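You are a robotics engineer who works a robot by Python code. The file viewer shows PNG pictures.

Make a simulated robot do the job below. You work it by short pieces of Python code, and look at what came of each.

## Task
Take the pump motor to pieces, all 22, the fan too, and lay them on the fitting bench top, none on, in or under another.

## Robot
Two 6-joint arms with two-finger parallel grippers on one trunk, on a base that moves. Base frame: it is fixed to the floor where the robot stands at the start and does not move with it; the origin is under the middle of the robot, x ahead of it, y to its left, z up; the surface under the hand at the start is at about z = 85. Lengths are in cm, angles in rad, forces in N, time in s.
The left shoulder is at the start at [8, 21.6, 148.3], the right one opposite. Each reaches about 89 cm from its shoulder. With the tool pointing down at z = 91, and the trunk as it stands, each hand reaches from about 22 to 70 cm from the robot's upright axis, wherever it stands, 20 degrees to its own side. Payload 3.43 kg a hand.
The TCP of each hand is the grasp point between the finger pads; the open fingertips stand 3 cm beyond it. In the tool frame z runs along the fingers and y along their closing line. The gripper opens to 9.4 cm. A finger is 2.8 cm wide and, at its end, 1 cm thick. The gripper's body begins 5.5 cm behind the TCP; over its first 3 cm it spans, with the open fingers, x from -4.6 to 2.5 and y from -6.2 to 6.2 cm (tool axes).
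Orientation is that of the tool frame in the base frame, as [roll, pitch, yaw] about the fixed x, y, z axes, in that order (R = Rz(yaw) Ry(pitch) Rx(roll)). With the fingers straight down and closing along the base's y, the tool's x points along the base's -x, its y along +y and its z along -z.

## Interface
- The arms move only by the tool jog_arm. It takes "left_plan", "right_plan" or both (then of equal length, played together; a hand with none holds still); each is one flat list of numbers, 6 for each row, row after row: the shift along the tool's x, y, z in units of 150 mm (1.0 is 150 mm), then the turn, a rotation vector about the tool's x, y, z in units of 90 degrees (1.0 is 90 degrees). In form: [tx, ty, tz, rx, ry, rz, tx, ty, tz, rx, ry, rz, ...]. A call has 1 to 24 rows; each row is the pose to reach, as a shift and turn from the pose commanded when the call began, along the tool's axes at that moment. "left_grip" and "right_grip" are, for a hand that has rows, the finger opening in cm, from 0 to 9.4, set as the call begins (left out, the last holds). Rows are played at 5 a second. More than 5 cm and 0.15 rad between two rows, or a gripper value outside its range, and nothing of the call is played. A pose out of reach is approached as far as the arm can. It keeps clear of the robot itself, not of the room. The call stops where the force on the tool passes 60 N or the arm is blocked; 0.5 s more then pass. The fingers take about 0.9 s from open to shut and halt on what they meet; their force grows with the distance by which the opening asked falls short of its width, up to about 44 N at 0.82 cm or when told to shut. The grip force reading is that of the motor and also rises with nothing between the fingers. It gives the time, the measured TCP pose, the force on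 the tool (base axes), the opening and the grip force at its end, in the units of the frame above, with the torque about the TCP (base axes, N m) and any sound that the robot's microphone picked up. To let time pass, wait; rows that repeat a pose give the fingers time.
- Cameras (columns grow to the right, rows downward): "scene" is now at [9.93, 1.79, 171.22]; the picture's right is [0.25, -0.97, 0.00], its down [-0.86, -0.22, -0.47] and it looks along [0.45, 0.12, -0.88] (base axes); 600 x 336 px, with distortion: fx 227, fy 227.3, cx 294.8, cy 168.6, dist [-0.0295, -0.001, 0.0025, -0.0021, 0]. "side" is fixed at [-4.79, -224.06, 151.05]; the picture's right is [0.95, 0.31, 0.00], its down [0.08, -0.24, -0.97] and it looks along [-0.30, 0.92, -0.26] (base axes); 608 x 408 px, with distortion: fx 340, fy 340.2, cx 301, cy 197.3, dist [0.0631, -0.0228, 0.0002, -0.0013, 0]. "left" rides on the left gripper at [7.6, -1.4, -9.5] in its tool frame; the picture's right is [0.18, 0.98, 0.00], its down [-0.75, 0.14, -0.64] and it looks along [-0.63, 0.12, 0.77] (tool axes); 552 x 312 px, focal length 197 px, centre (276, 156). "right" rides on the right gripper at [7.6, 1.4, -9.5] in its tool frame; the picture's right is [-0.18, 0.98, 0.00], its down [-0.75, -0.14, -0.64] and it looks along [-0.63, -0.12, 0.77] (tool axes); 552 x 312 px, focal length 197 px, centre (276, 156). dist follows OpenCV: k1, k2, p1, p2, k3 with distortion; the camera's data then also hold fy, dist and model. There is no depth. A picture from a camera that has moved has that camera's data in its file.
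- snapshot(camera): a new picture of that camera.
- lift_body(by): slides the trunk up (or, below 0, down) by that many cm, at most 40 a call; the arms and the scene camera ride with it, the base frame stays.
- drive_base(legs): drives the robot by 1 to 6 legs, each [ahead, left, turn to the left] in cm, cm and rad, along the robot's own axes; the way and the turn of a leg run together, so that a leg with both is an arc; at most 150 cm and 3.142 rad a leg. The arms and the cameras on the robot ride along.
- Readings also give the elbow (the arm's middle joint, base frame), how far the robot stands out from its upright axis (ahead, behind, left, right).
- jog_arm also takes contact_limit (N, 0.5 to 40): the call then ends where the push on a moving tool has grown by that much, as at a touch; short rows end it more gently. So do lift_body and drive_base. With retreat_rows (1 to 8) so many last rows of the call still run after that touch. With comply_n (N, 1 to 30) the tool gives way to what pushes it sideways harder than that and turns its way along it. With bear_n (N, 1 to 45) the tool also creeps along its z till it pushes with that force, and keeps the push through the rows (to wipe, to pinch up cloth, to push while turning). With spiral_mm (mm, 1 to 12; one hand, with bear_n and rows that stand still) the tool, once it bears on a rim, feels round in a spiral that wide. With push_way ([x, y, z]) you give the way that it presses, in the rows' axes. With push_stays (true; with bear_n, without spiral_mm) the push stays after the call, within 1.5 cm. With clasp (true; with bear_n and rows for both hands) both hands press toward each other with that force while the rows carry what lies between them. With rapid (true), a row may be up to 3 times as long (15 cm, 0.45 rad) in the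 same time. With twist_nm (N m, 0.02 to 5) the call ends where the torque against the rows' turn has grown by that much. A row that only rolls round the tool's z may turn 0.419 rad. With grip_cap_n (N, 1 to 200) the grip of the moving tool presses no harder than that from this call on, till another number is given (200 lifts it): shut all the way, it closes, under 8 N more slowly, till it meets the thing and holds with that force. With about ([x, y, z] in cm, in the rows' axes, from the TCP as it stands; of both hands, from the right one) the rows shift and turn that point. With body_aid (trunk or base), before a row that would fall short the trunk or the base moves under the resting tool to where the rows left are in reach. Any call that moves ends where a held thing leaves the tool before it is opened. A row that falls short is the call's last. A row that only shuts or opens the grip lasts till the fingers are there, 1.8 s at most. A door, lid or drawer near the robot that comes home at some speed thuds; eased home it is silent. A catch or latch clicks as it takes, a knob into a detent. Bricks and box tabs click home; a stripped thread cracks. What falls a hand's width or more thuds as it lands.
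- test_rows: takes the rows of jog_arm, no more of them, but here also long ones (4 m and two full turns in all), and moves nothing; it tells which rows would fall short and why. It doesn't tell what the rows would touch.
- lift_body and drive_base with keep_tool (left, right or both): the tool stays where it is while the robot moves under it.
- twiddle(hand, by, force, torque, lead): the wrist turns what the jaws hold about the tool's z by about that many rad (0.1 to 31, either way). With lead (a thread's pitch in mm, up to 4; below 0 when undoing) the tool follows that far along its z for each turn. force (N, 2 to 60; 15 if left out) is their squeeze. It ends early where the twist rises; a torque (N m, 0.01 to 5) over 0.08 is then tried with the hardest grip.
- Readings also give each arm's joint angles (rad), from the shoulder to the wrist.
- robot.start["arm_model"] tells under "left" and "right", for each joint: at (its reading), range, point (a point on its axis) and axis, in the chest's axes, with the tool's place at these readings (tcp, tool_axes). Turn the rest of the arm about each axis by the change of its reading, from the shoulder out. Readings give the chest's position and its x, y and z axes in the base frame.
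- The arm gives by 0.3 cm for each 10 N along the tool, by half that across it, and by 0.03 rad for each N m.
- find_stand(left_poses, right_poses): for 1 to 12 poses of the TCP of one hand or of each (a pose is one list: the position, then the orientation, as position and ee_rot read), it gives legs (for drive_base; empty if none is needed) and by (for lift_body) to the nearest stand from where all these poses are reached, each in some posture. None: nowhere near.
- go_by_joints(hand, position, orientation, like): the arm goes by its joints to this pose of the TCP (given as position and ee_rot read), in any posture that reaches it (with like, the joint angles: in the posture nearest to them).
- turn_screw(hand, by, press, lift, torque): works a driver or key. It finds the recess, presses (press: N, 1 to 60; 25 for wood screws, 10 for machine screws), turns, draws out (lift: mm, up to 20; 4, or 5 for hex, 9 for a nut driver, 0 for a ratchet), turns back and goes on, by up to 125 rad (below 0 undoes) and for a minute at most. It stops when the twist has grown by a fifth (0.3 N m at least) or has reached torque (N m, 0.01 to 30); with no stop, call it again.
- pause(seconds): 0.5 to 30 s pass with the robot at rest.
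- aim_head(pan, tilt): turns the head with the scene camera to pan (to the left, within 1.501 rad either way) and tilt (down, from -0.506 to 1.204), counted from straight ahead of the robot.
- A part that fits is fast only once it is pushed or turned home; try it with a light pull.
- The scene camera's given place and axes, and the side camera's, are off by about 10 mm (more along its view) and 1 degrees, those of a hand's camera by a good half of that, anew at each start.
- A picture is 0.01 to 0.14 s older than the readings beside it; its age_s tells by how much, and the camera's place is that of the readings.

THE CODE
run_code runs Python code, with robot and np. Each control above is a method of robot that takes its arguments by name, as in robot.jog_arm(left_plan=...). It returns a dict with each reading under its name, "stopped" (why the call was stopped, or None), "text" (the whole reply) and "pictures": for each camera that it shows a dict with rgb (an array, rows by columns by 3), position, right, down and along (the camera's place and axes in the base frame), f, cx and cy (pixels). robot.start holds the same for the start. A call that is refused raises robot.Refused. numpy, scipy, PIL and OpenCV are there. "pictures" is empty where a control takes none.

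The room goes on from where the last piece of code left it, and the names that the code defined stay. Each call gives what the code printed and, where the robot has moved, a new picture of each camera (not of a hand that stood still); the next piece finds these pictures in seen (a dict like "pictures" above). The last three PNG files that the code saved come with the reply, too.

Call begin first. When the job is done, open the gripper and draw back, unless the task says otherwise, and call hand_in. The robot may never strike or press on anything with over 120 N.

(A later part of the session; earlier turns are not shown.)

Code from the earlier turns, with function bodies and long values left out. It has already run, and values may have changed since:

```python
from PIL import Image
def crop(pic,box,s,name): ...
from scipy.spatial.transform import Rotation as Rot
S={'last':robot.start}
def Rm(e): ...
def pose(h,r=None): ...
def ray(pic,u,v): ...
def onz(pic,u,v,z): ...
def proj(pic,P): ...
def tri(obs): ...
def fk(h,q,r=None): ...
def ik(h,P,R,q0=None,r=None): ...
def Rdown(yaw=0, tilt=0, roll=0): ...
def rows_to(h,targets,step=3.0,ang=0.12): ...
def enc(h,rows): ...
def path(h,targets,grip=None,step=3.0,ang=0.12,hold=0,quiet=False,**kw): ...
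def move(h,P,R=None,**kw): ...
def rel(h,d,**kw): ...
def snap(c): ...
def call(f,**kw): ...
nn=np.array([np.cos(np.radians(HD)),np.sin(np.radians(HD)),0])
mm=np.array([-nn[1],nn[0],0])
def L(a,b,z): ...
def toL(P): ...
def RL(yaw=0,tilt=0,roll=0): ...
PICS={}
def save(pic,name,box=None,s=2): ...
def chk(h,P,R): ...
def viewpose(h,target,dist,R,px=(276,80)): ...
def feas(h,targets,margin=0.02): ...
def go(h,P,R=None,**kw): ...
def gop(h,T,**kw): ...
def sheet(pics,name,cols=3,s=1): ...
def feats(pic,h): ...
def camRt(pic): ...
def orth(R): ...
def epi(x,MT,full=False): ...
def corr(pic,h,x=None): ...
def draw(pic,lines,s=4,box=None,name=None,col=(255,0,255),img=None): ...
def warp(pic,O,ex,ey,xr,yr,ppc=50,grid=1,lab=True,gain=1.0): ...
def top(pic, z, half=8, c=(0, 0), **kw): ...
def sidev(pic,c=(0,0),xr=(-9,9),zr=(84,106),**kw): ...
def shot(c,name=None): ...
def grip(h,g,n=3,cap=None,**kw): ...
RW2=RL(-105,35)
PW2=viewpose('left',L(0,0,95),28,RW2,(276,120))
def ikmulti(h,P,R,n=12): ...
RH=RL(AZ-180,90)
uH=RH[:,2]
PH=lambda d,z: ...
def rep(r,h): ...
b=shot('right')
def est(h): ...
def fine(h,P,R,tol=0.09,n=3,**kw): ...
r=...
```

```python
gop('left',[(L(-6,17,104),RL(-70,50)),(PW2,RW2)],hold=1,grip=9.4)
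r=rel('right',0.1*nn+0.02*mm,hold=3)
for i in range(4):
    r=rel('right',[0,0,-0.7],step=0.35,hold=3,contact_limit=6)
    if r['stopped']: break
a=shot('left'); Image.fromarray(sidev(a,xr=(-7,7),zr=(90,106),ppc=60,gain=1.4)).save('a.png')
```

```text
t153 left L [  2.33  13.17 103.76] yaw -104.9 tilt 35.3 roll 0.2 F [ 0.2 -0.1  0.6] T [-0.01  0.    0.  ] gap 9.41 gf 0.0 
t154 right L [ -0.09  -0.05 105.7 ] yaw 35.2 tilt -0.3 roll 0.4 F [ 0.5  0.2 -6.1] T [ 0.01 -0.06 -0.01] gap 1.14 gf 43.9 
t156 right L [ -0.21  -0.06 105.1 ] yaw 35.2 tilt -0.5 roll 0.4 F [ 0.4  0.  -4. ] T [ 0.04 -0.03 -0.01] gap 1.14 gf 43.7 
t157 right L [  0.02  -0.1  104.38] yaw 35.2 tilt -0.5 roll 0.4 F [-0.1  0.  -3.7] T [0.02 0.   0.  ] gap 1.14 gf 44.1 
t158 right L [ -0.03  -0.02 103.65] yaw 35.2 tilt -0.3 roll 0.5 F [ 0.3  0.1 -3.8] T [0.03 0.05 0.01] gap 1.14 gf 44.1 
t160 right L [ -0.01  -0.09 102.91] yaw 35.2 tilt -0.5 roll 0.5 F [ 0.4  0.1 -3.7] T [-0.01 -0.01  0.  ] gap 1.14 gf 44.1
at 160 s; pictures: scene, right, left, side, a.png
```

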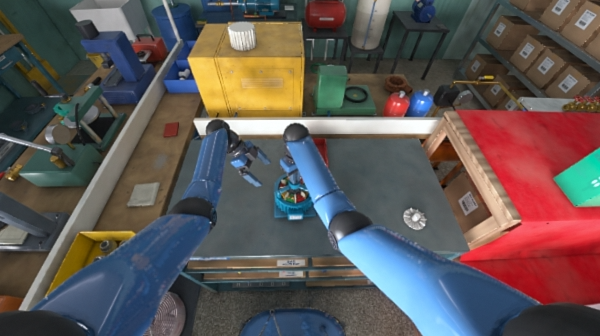

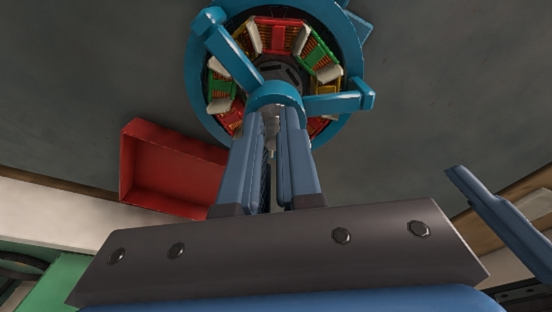

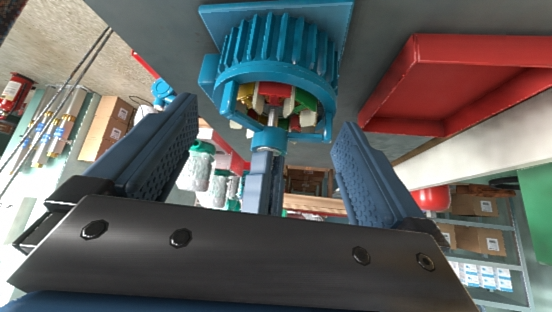

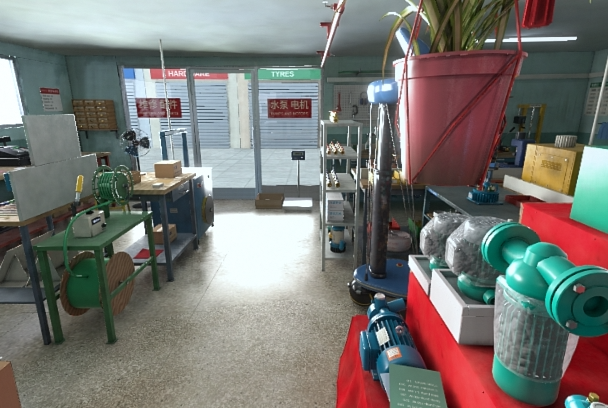

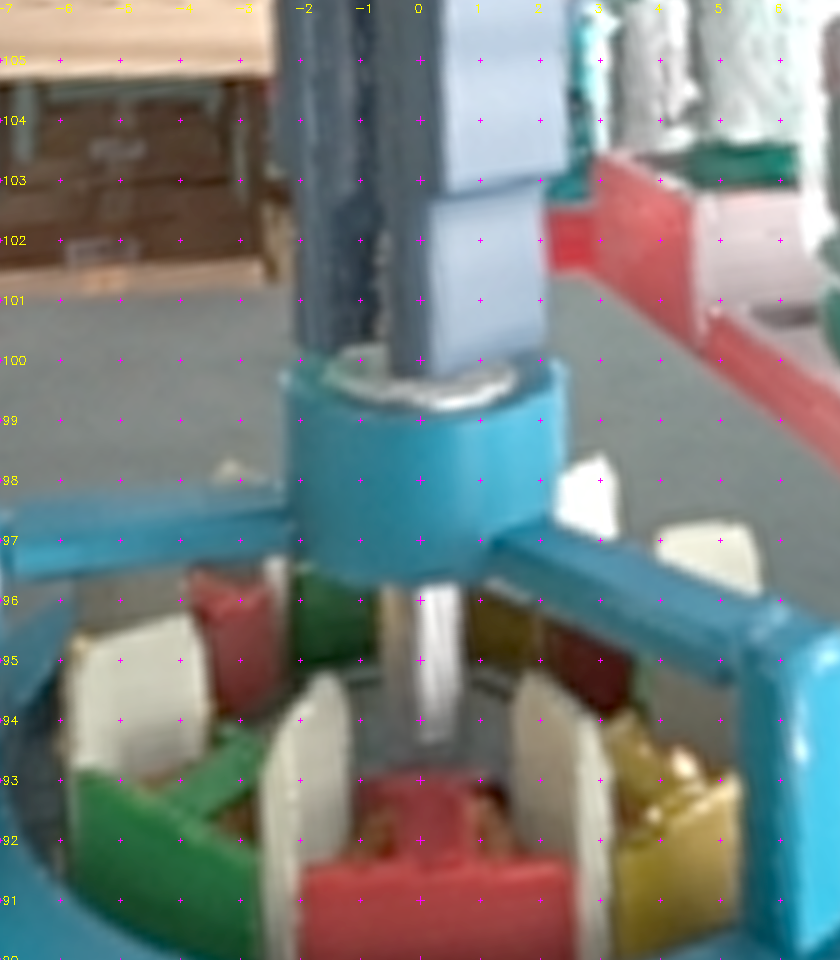

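```python
r=rel('right',[0,0,-0.5],step=0.1,hold=2,contact_limit=2.5)
grip('right',6.6,n=4)
r=rel('right',[0,0,4],hold=2)
a=shot('left'); b=shot('right')
sheet([sidev(a,xr=(-9,9),zr=(88,106),ppc=45,gain=1.3),top(b,99.6,9,ppc=45,gain=1.4)],'a.png',2)
```

```text
t162 right L [ -0.16  -0.08 102.57] yaw 35.2 tilt -0.2 roll 0.4 F [ 0.5 -0.6 -0.2] T [ 0.03 -0.11 -0.01] gap 1.14 gf 43.8 
t165 right L [ -0.17  -0.   102.73] yaw 35.2 tilt -0.2 roll 0.0 F [ 0.1  0.  -1.4] T [-0.02 -0.   -0.03] gap 6.67 gf 0.0 
t165 right L [  0.01  -0.07 106.75] yaw 35.2 tilt -0.2 roll 0.0 F [-0.1 -0.1  0.4] T [ 0.    0.01 -0.03] gap 6.67 gf 0.0
at 165 s; pictures: scene, right, side, a.png
```

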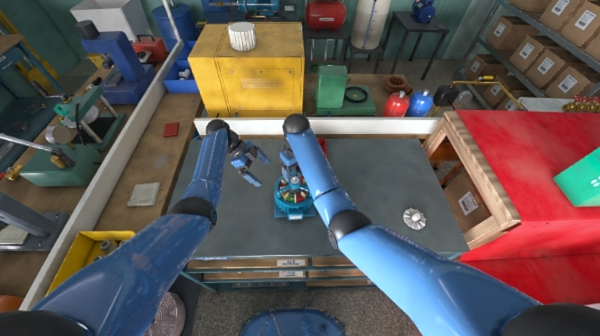

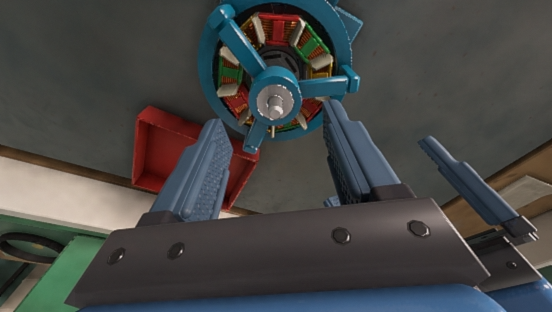

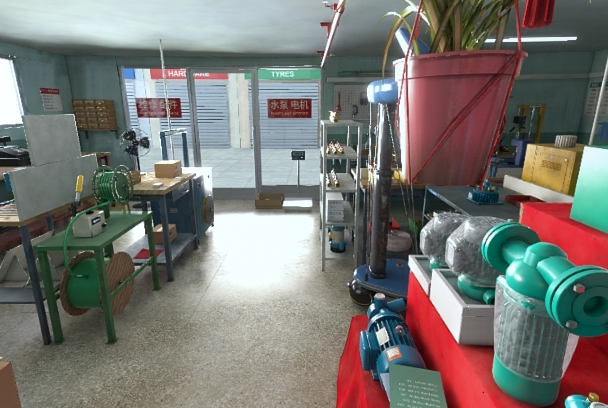

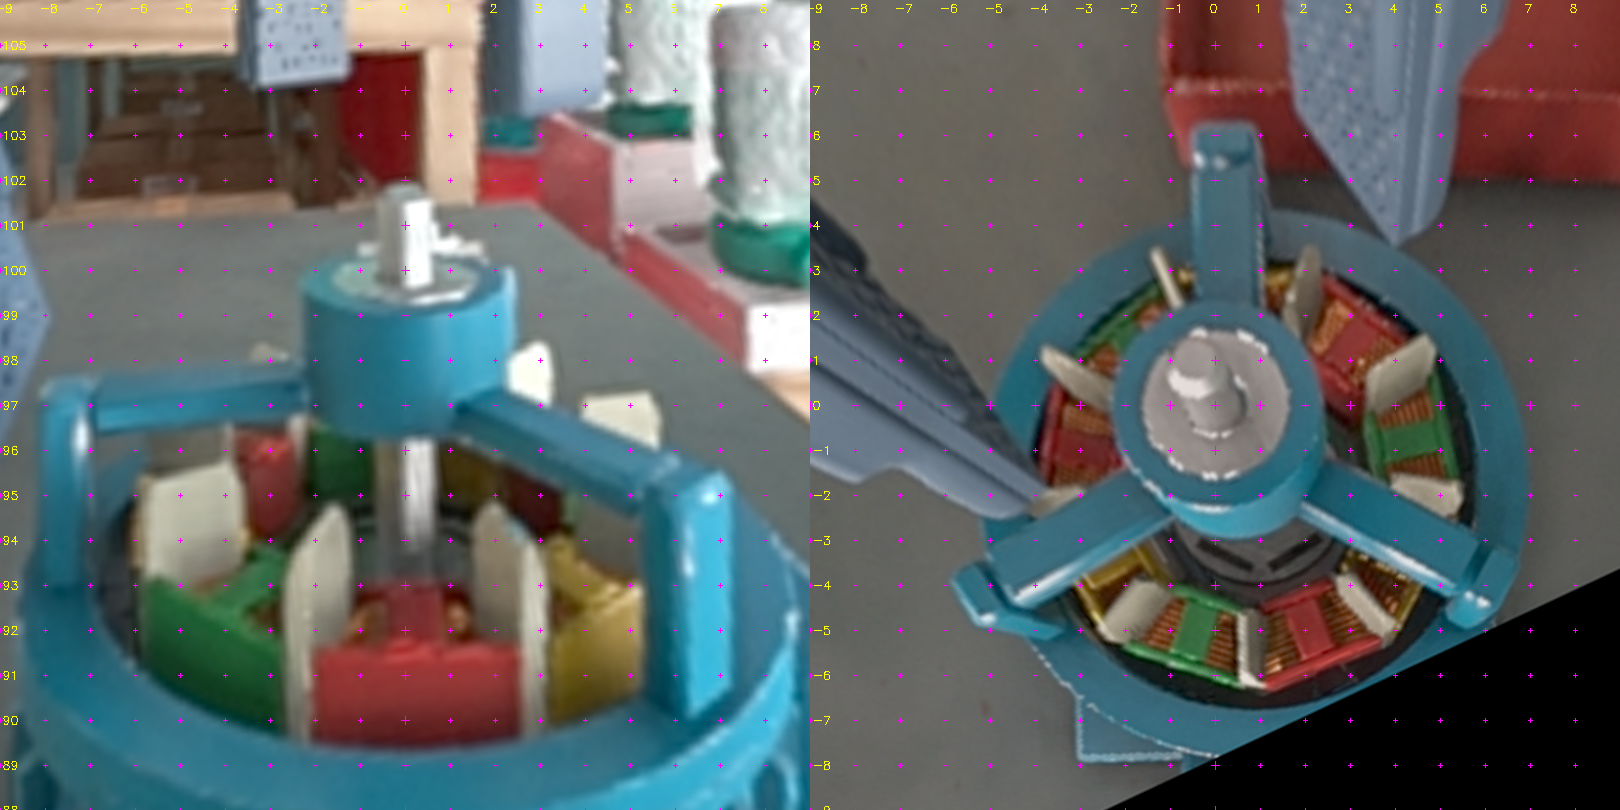

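```python
go('right',L(0,0,104),RL(10,0),hold=1,quiet=True)
print(fine('right',L(0,0,104),RL(10,0)))
r=go('right',L(0,0,100.95),RL(10,0),step=0.5,hold=1,contact_limit=3)
print(fine('right',L(0,0,100.95),RL(10,0),contact_limit=3))
r=grip('right',0,n=6,cap=200)
for i in range(3):
    r=rel('right',[0,0,0.3],step=0.15,hold=3,contact_limit=12)
    if r['stopped']: break
a2=shot('left')
sheet([sidev(a,xr=(-10,10),zr=(82,104),ppc=40,gain=1.3),sidev(a2,xr=(-10,10),zr=(82,104),ppc=40,gain=1.3)],'a.png',2)
```

```text
[ 0.05 -0.03 -0.03]
t169 right L [  0.02  -0.05 100.9 ] yaw 10.5 tilt -0.1 roll -0.5 F [ 0.6 -0.5  0.3] T [ 0.02 -0.03 -0.04] gap 6.67 gf 0.1 
[-0.    0.05  0.02]
t172 right L [ -0.03   0.03 100.98] yaw 9.9 tilt 0.1 roll 0.0 F [ 1.2 -0.3  0.9] T [-0.05 -0.02  0.  ] gap 4.52 gf 44.1 
t173 right L [ -0.03   0.03 100.98] yaw 9.9 tilt 0.1 roll 0.0 F [ 2.8  0.6 -5.6] T [ 0.05 -0.02 -0.01] gap 4.52 gf 43.9 
t174 right L [ -0.03   0.03 100.98] yaw 9.9 tilt 0.1 roll 0.0 F [  0.4   0.6 -14. ] T [ 0.07 -0.08  0.02] gap 4.52 gf 44.0 
t175 right L [  0.04  -0.04 101.88] yaw 9.9 tilt 0.2 roll 0.0 F [ 1.   0.4 -3. ] T [ 0.04 -0.01  0.01] gap 4.52 gf 43.6 
   >> heard: pop
at 175 s; pictures: scene, right, side, a.png
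```

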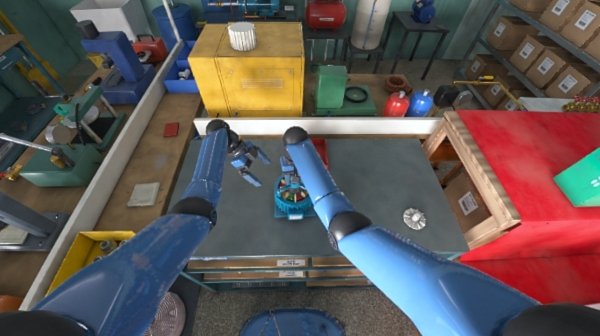

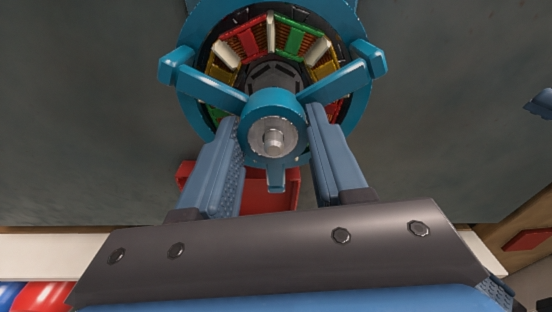

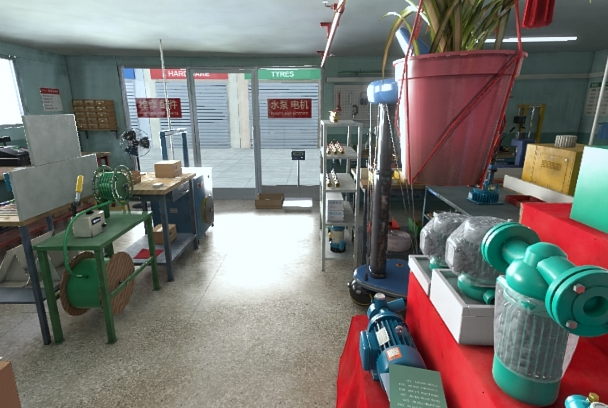

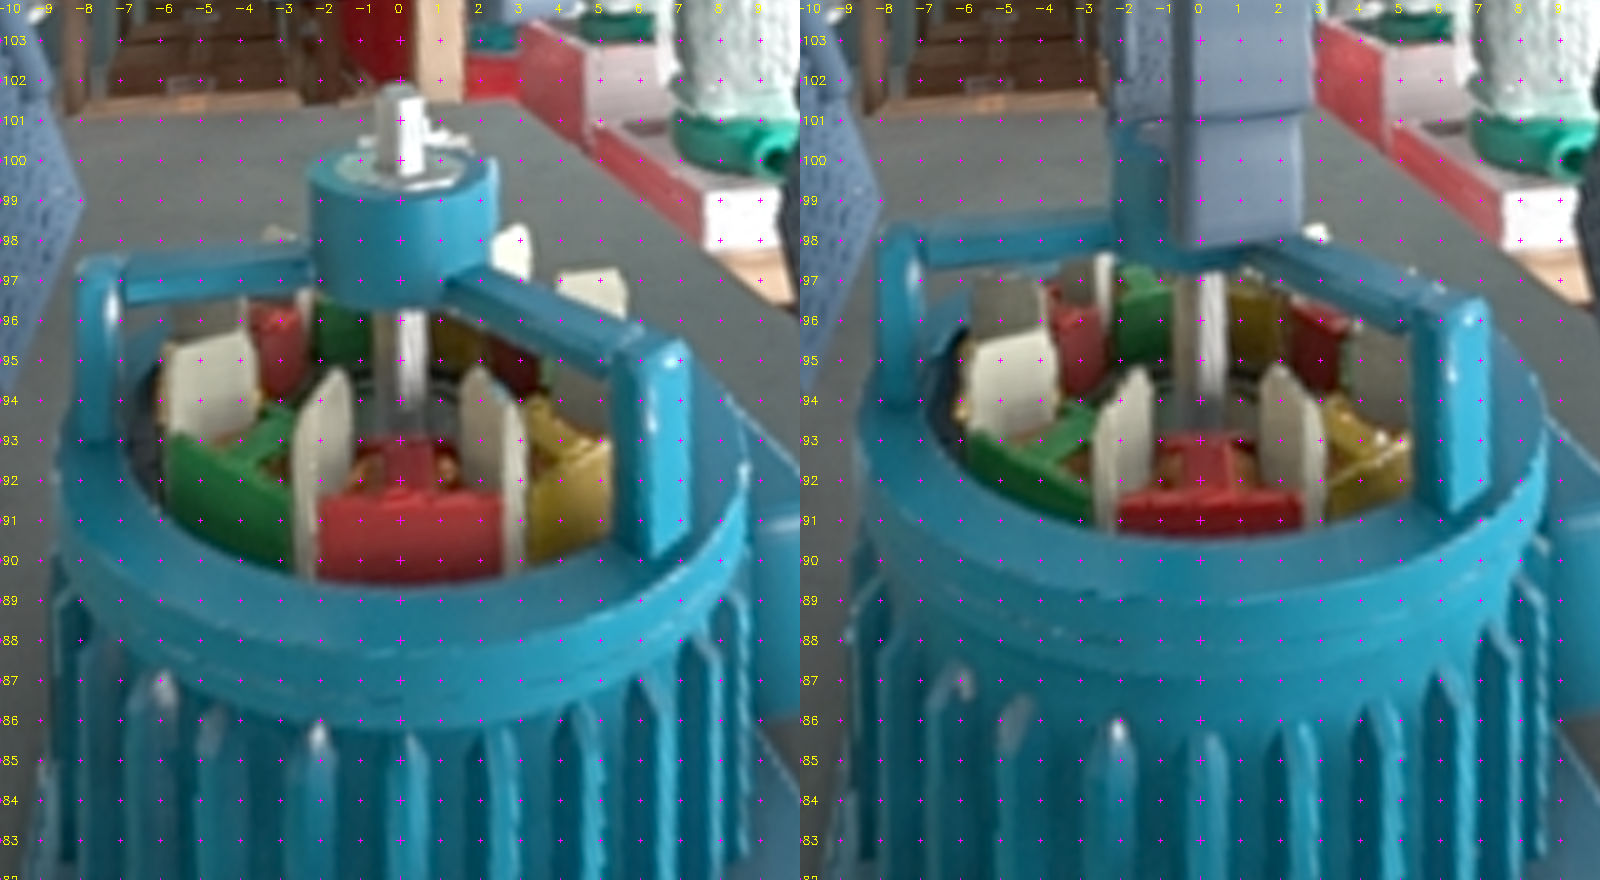

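```python
r=move('right',L(0,0,105),RL(10,0),step=0.5,hold=2,contact_limit=5)
if not r['stopped']: r=go('right',L(0,0,112.3),RL(10,0),step=0.5,hold=2,contact_limit=4)
a2=shot('left')
Image.fromarray(sidev(a2,xr=(-10,10),zr=(88,110),ppc=40,gain=1.3)).save('a.png')
```

```text
t177 right L [ -0.01   0.   104.89] yaw 9.9 tilt 0.2 roll 0.0 F [ 1.3  0.1 -2.7] T [ 0.   -0.06  0.01] gap 4.52 gf 43.9 
t181 right L [ -0.03  -0.04 112.31] yaw 9.9 tilt 0.1 roll 0.0 F [-0.3 -0.1 -2.9] T [-0.03 -0.02  0.03] gap 4.52 gf 43.9
at 181 s; pictures: scene, right, side, a.png
```

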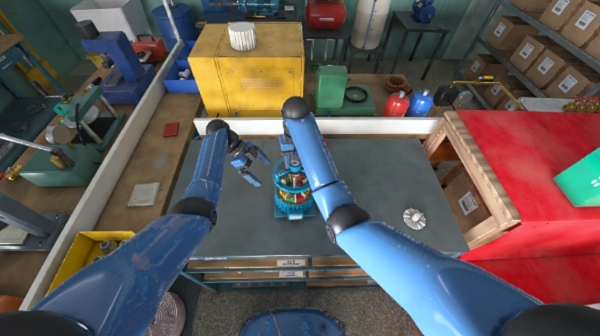

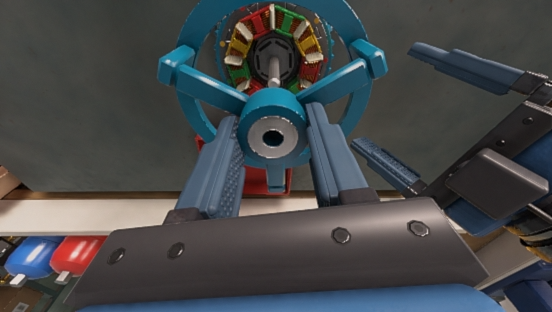

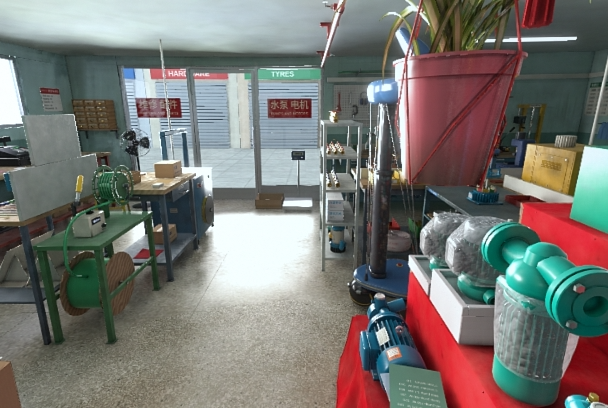

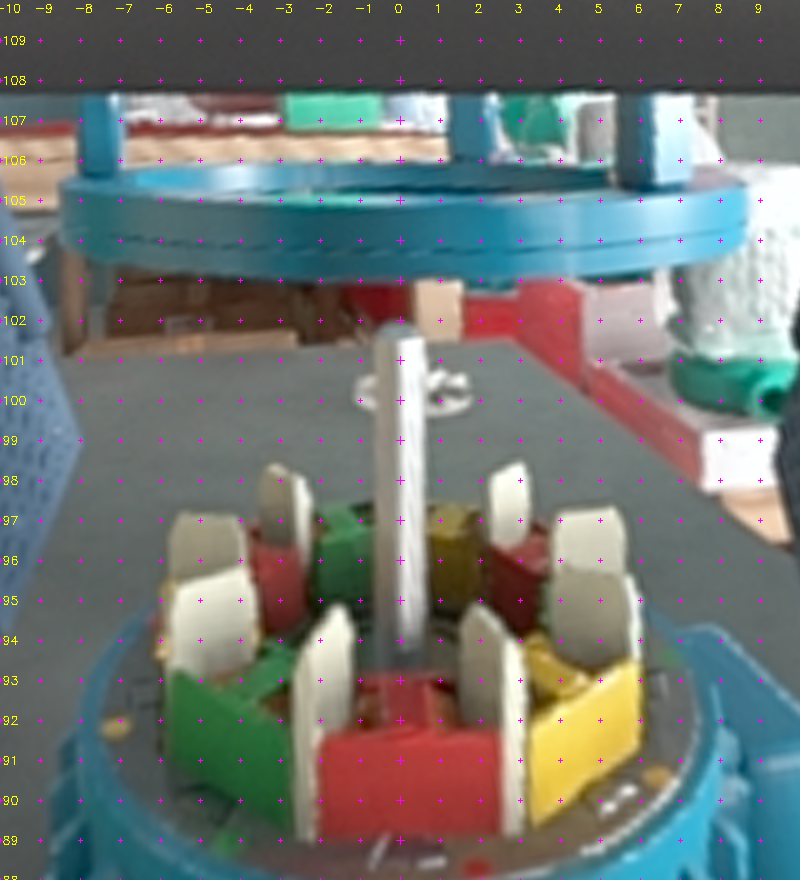

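```python
gop('left',[(L(2,26,109),RL(-60,20))],quiet=True)
gop('right',[(L(5,-18,112.3),RL(5,0)),(L(6,-36,111),RL(0,0))])
r=call('lift_body',by=-12); rep(r,'right'); rep(r,'left')
go('right',L(8,-36,95.2),RL(0,0),hold=1)
r=go('right',L(8,-36,92.6),RL(0,0),step=0.25,contact_limit=3)
```

```text
t186 right L [  6.31 -36.11 110.97] yaw 0.2 tilt -0.3 roll 0.1 F [-0.3 -0.2 -2.8] T [-0.   -0.04  0.02] gap 4.52 gf 44.0 
t188 right L [  6.23 -36.16  98.99] yaw 0.2 tilt -0.3 roll 0.1 F [-0.4 -0.8 -3.2] T [-0.01  0.01 -0.02] gap 4.52 gf 43.8 
t188 left L [ 2.09 25.82 97.14] yaw -60.4 tilt 20.1 roll 0.2 F [ 0.2 -0.4 -0.9] T [0.   0.05 0.04] gap 9.41 gf 0.0 
t190 right L [  7.85 -35.92  95.27] yaw -0.2 tilt 0.1 roll -0.3 F [-0.4 -0.1 -3.3] T [-0.03  0.02 -0.01] gap 4.52 gf 43.4 
t192 right L [  8.03 -35.86  93.38] yaw -0.2 tilt -0.0 roll 0.1 F [ 0.  -0.3 -2. ] T [0.02 0.01 0.01] gap 4.52 gf 43.2 stopped in row 10 (right hand): TOUCH
at 192 s; pictures: scene, right, left, side
```

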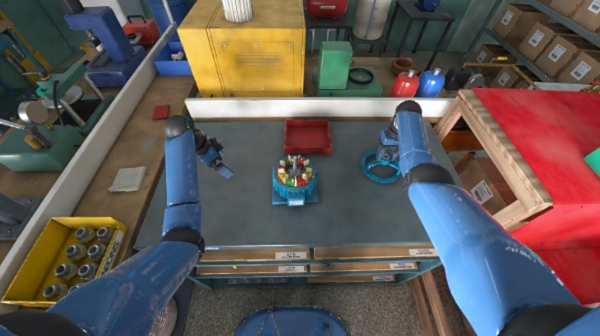

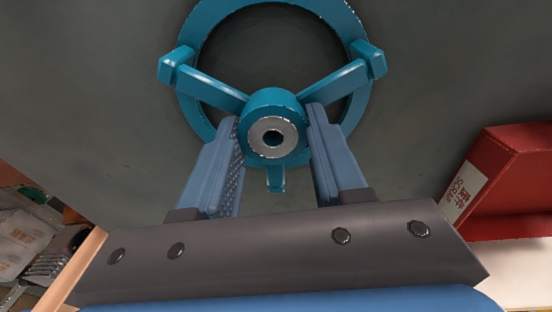

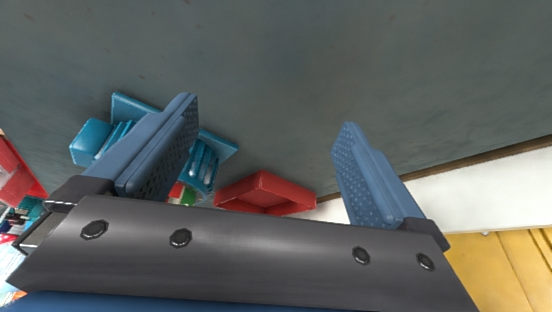

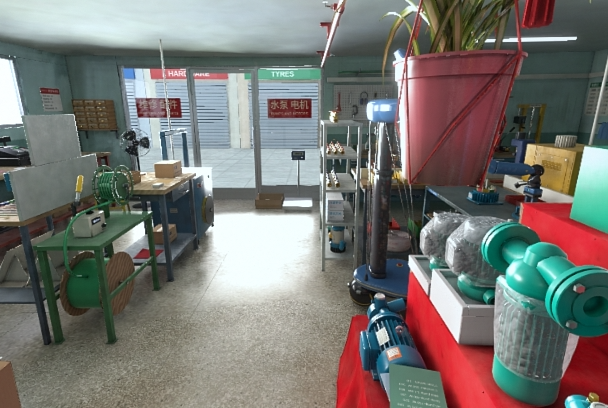

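```python
r=rel('right',[0,0,-0.1],hold=2)
grip('right',7,n=3)
r=rel('right',[0,0,5.5],hold=1,quiet=True)
r=call('lift_body',by=12); rep(r,'right'); print(r['trunk travel left (down, up)'])
RV=RL(75,40); PV=viewpose('right',L(0,0,97),29,RV,(276,125)); print(toL(PV))
gop('right',[(L(-2,-22,108),RL(40,25)),(PV,RV)],grip=9.4)
gop('left',[(L(1,8,110),RL(-25,0)),(L(0,0,108),RL(-20,0))],grip=3.5,hold=1)
a=shot('left'); b=shot('right')
sheet([top(a,101.6,8,gain=1.2),top(a,94,8,gain=1.2)],'a.png',2)
Image.fromarray(sidev(b,xr=(-10,10),zr=(88,110),ppc=40,gain=1.5)).save('b.png')
```

```text
t193 right L [  8.07 -35.96  93.3 ] yaw -0.3 tilt -0.1 roll 0.1 F [-0.5 -0.  -1.5] T [-0.11 -0.01 -0.01] gap 4.52 gf 43.8 
t194 right L [  8.05 -35.96  93.25] yaw -0.0 tilt -0.1 roll -0.0 F [ 0.  -0.1 -0.3] T [-0.01 -0.01 -0.03] gap 6.97 gf 0.0 
t197 right L [  8.12 -35.95 110.59] yaw -0.0 tilt -0.1 roll -0.0 F [ 0.2  0.1 -0.3] T [-0.03  0.03  0.01] gap 6.97 gf 0.1 
[-83.7, 0.3]
[ -5.18 -14.54 104.25]
t200 right L [ -5.45 -14.57 104.44] yaw 75.0 tilt 40.1 roll -0.1 F [-0.3  0.2  0.2] T [ 0.02 -0.01 -0.02] gap 9.37 gf 0.1 
t203 left L [ -0.03  -0.05 108.17] yaw -20.2 tilt -0.1 roll -0.0 F [ 1.1 -0.3 -0.4] T [-0.04  0.   -0.01] gap 3.57 gf 0.1
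at 203 s; pictures: scene, right, left, side, a.png, b.png
```

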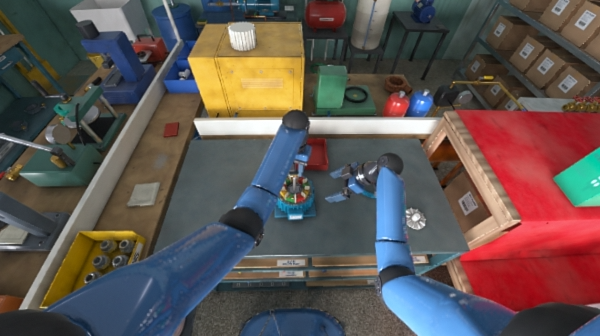

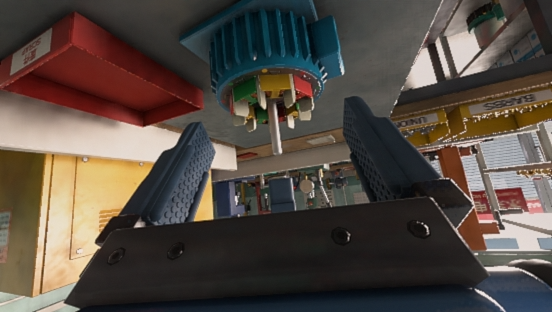

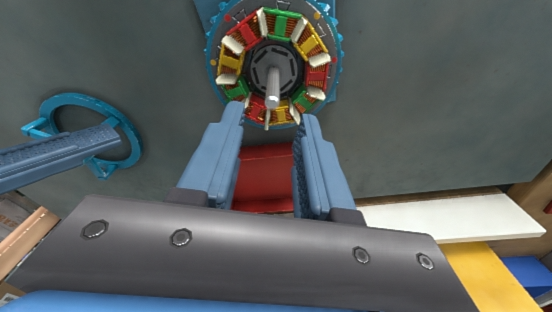

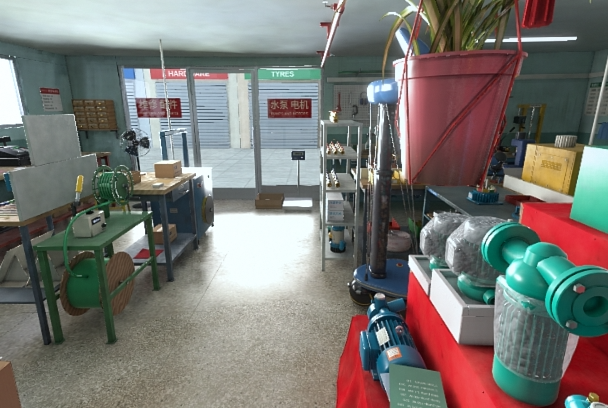

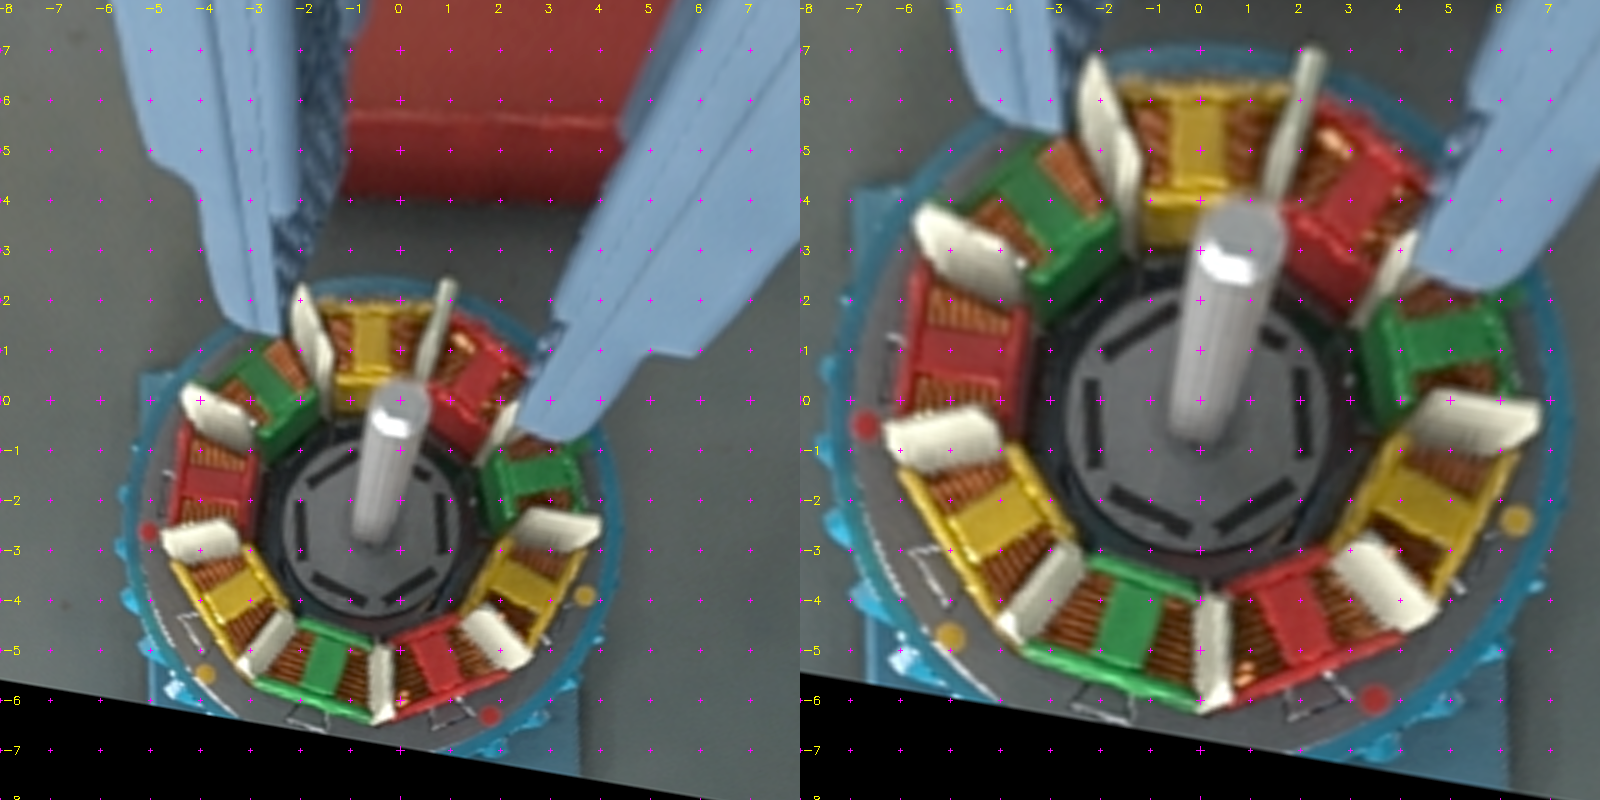

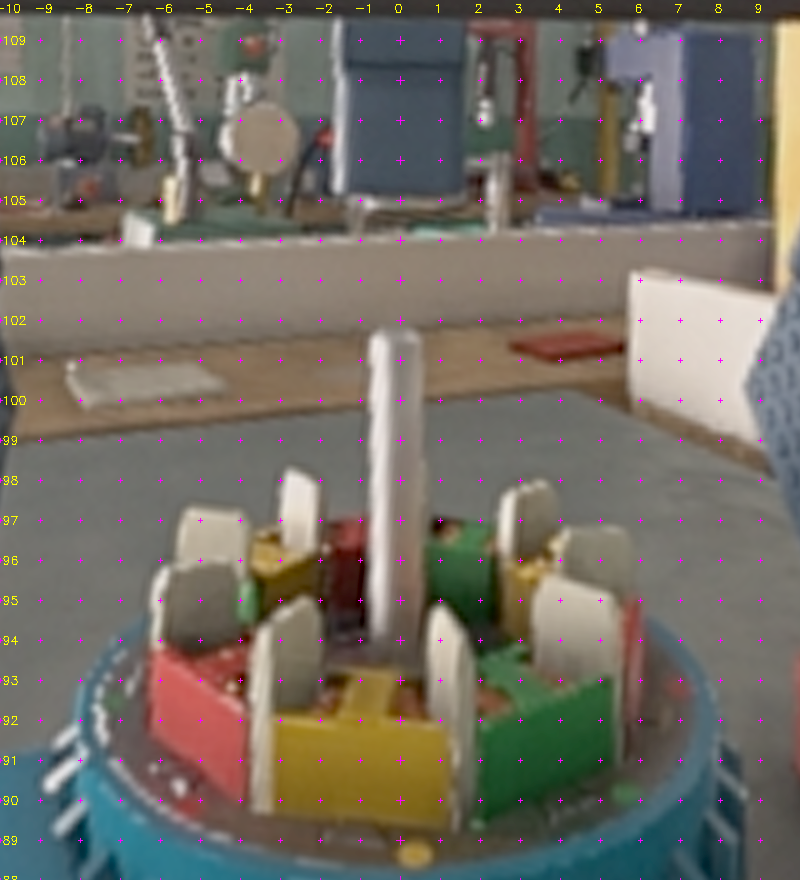

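```python
PICS['top1']=a
RG=RL(-55,80); uG=RG[:,2]; PG=lambda d,z: L(0,0,z)-d*uG
print(feas('left',[(L(-5,8,108),RL(-45,40)),(PG(9,99.4),RG),(PG(1.3,99.4),RG),(PG(1.3,112),RG)]))
gop('left',[(L(-5,8,108),RL(-45,40)),(PG(9,99.4),RG)],grip=3.5,hold=1)
r=go('left',PG(1.3,99.4),RG,step=0.5,hold=1,contact_limit=3)
print(fine('left',PG(1.3,99.4),RG,contact_limit=3))
a=shot('left'); b=shot('right')
draw(a,[[L(0,0,94),L(0,0,101.7)],[a['tcp'][0]+1.3*a['tcp'][1][:,2]]],4,(150,0,400,200),'a.png')
Image.fromarray(sidev(b,xr=(-12,10),zr=(88,110),ppc=40,gain=1.5)).save('b.png')
```

```text
True
t206 left L [ -5.1    7.3  100.98] yaw -55.5 tilt 79.9 roll 0.6 F [ 0.7 -0.2 -0.1] T [0.02 0.04 0.01] gap 3.57 gf 0.0 
t210 left L [-0.7   0.93 99.63] yaw -55.5 tilt 79.8 roll 0.5 F [0.7 0.1 0.7] T [-0.    0.02 -0.02] gap 3.57 gf 0.0 
[-0.02 -0.01  0.05]
at 210 s; pictures: scene, left, side, a.png, b.png
```

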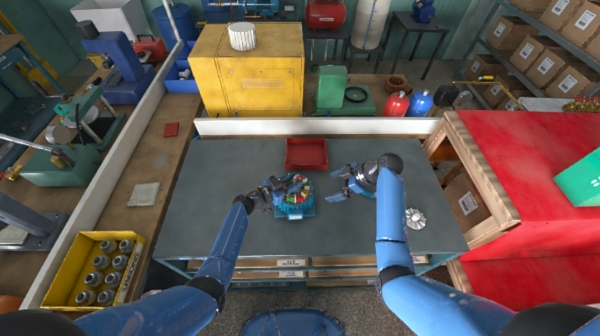

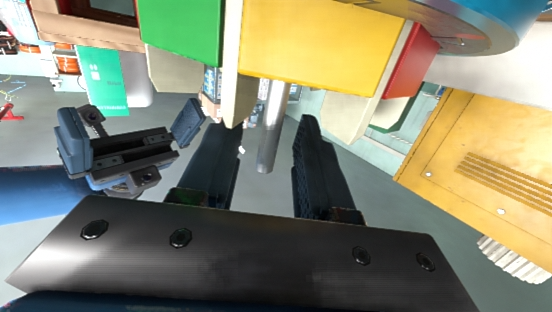

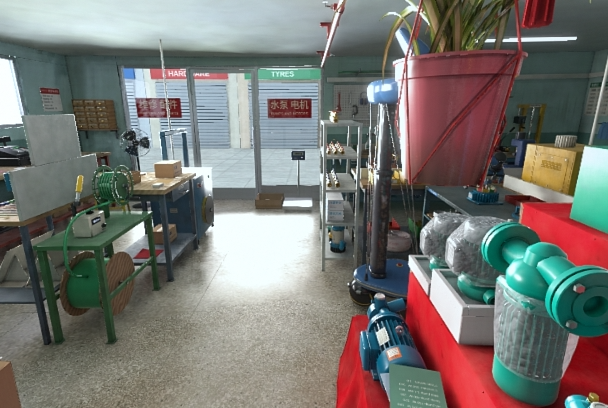

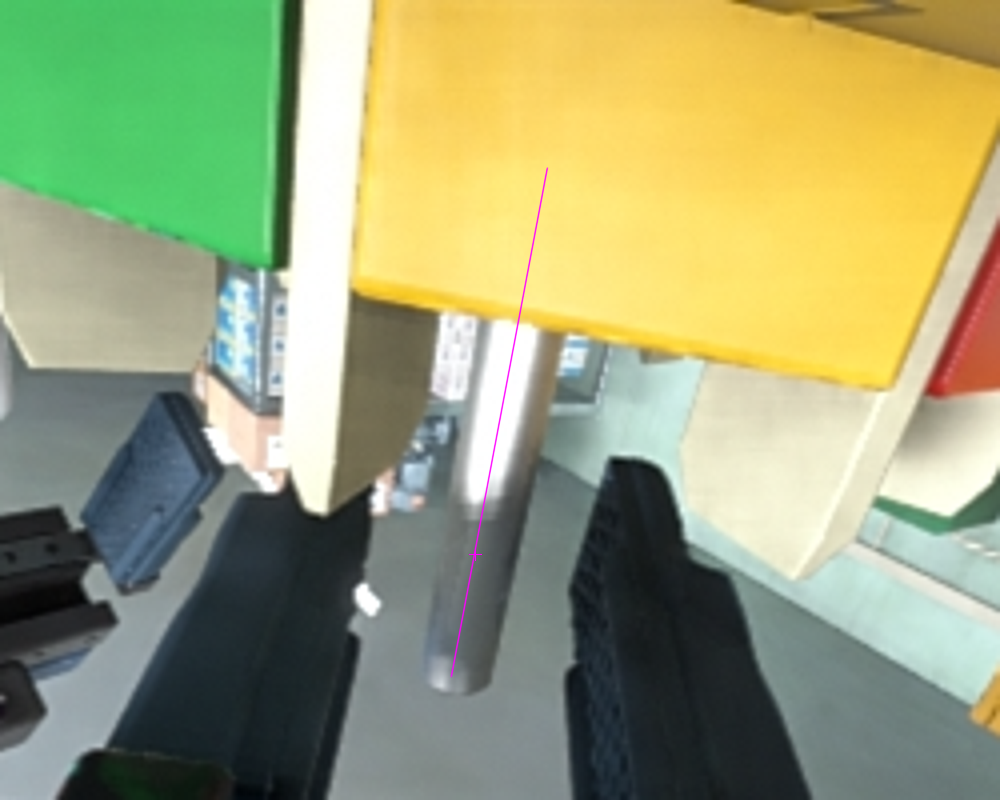

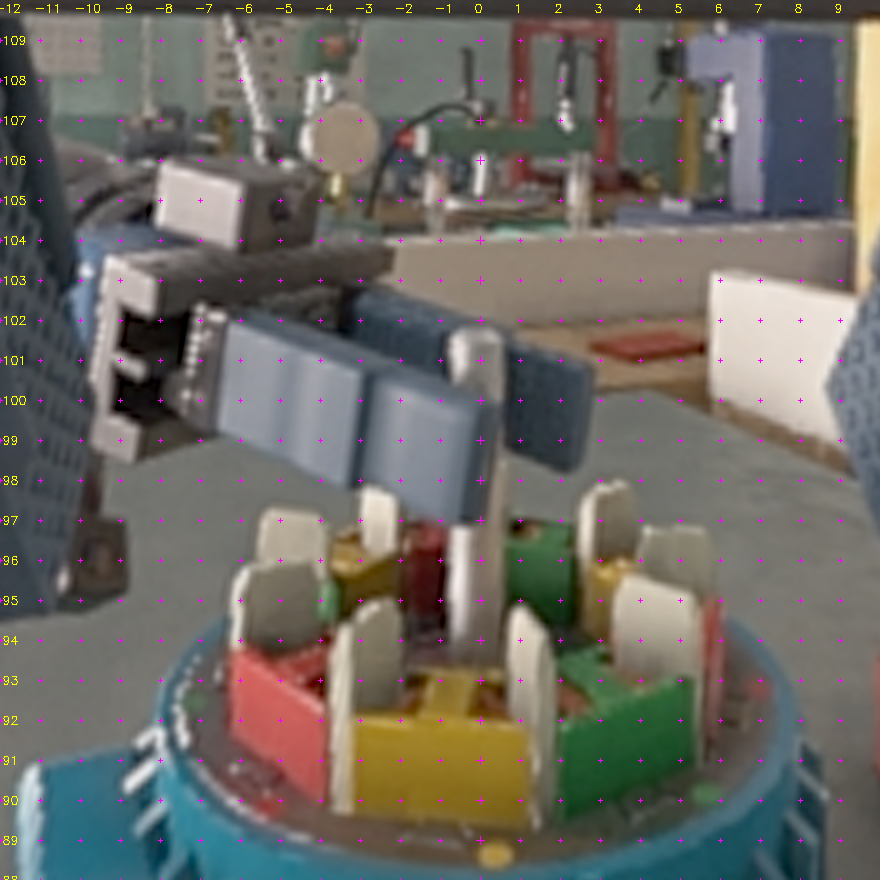

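```python
r=grip('left',0,n=6,cap=200)
P0=pose('left')[0]
for dz in (1,3,6,9,12.5):
    r=move('left',PG(1.3,99.4+dz),RG,step=0.5,hold=2,contact_limit=8)
    if r['stopped']: break
b=shot('right')
Image.fromarray(sidev(b,xr=(-10,10),zr=(88,110),ppc=45,gain=1.5)).save('b.png')
```

```text
t213 left L [-0.78  1.08 99.64] yaw -54.6 tilt 80.4 roll -0.5 F [-0.7 -0.5 -0. ] T [ 0.    0.   -0.02] gap 1.12 gf 44.5 
t214 left L [-0.79  1.04 99.73] yaw -52.4 tilt 80.2 roll -2.6 F [-0.7  0.3 -4.7] T [ 0.07 -0.01  0.03] gap 1.12 gf 43.8 stopped in row 3 (left hand): TOUCH
at 214 s; pictures: scene, left, side, b.png
```

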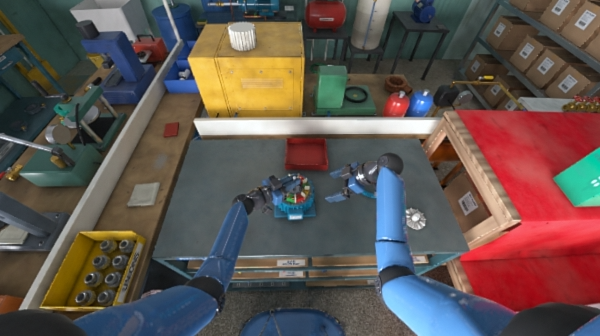

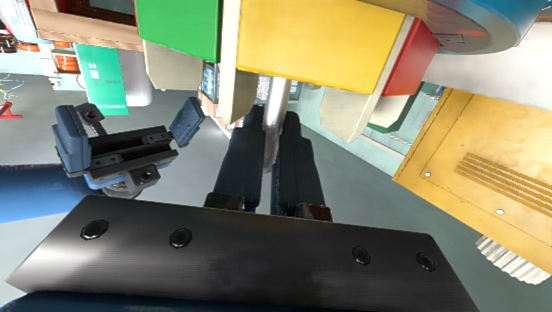

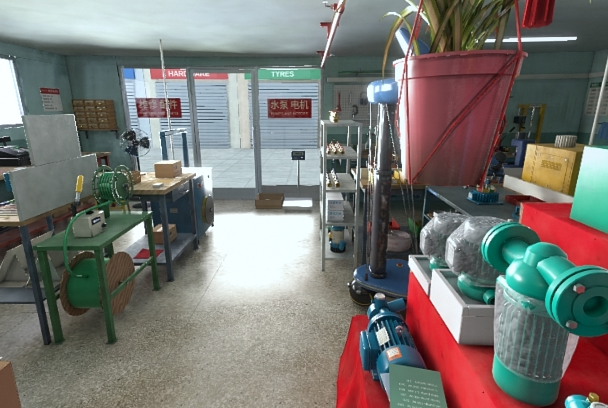

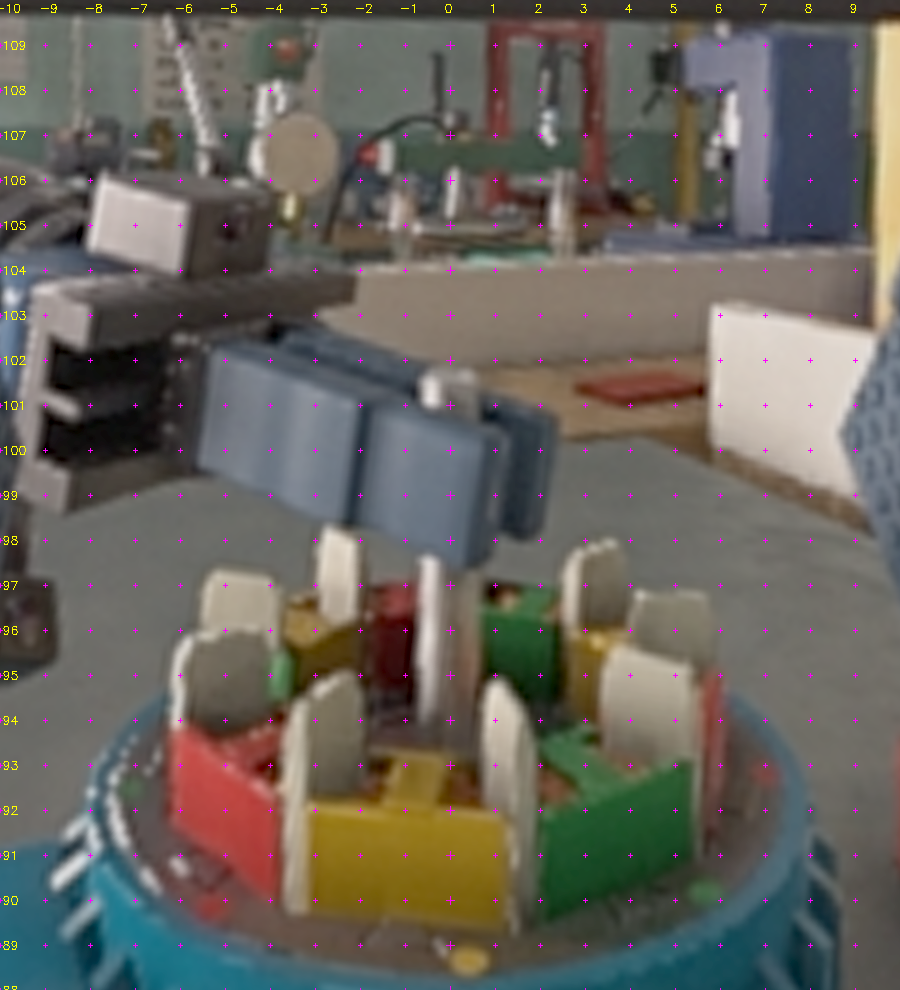

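```python
for dz in (1,3,6,9,12.5):
    r=move('left',PG(1.3,99.4+dz),RG,step=0.5,hold=2,contact_limit=15 if dz<2 else 9)
    if r['stopped']: break
b=shot('right')
Image.fromarray(sidev(b,xr=(-10,10),zr=(88,110),ppc=45,gain=1.5)).save('b.png')
```

```text
t215 left L [ -0.45   0.91 100.33] yaw -52.3 tilt 79.6 roll -2.9 F [-1.4 -1.4 -9.8] T [-0.06  0.31  0.03] gap 1.12 gf 43.8 
t217 left L [ -0.97   1.16 102.85] yaw -58.2 tilt 80.2 roll 3.4 F [ 0.2 -0.4 -9.8] T [ 0.03  0.03 -0.01] gap 1.12 gf 43.9 
t219 left L [ -0.72   1.17 105.76] yaw -56.1 tilt 80.3 roll 1.0 F [-0.3 -0.4 -9.7] T [ 0.14  0.07 -0.02] gap 1.12 gf 43.8 
t221 left L [ -0.87   1.   108.56] yaw -53.1 tilt 79.9 roll -1.8 F [  0.1  -0.1 -10. ] T [0.11 0.07 0.  ] gap 1.12 gf 43.7 
t223 left L [ -0.68   1.07 112.17] yaw -55.1 tilt 79.9 roll -0.0 F [ 0.1  0.2 -9.8] T [0.08 0.06 0.01] gap 1.12 gf 43.7
at 223 s; pictures: scene, left, side, b.png
```

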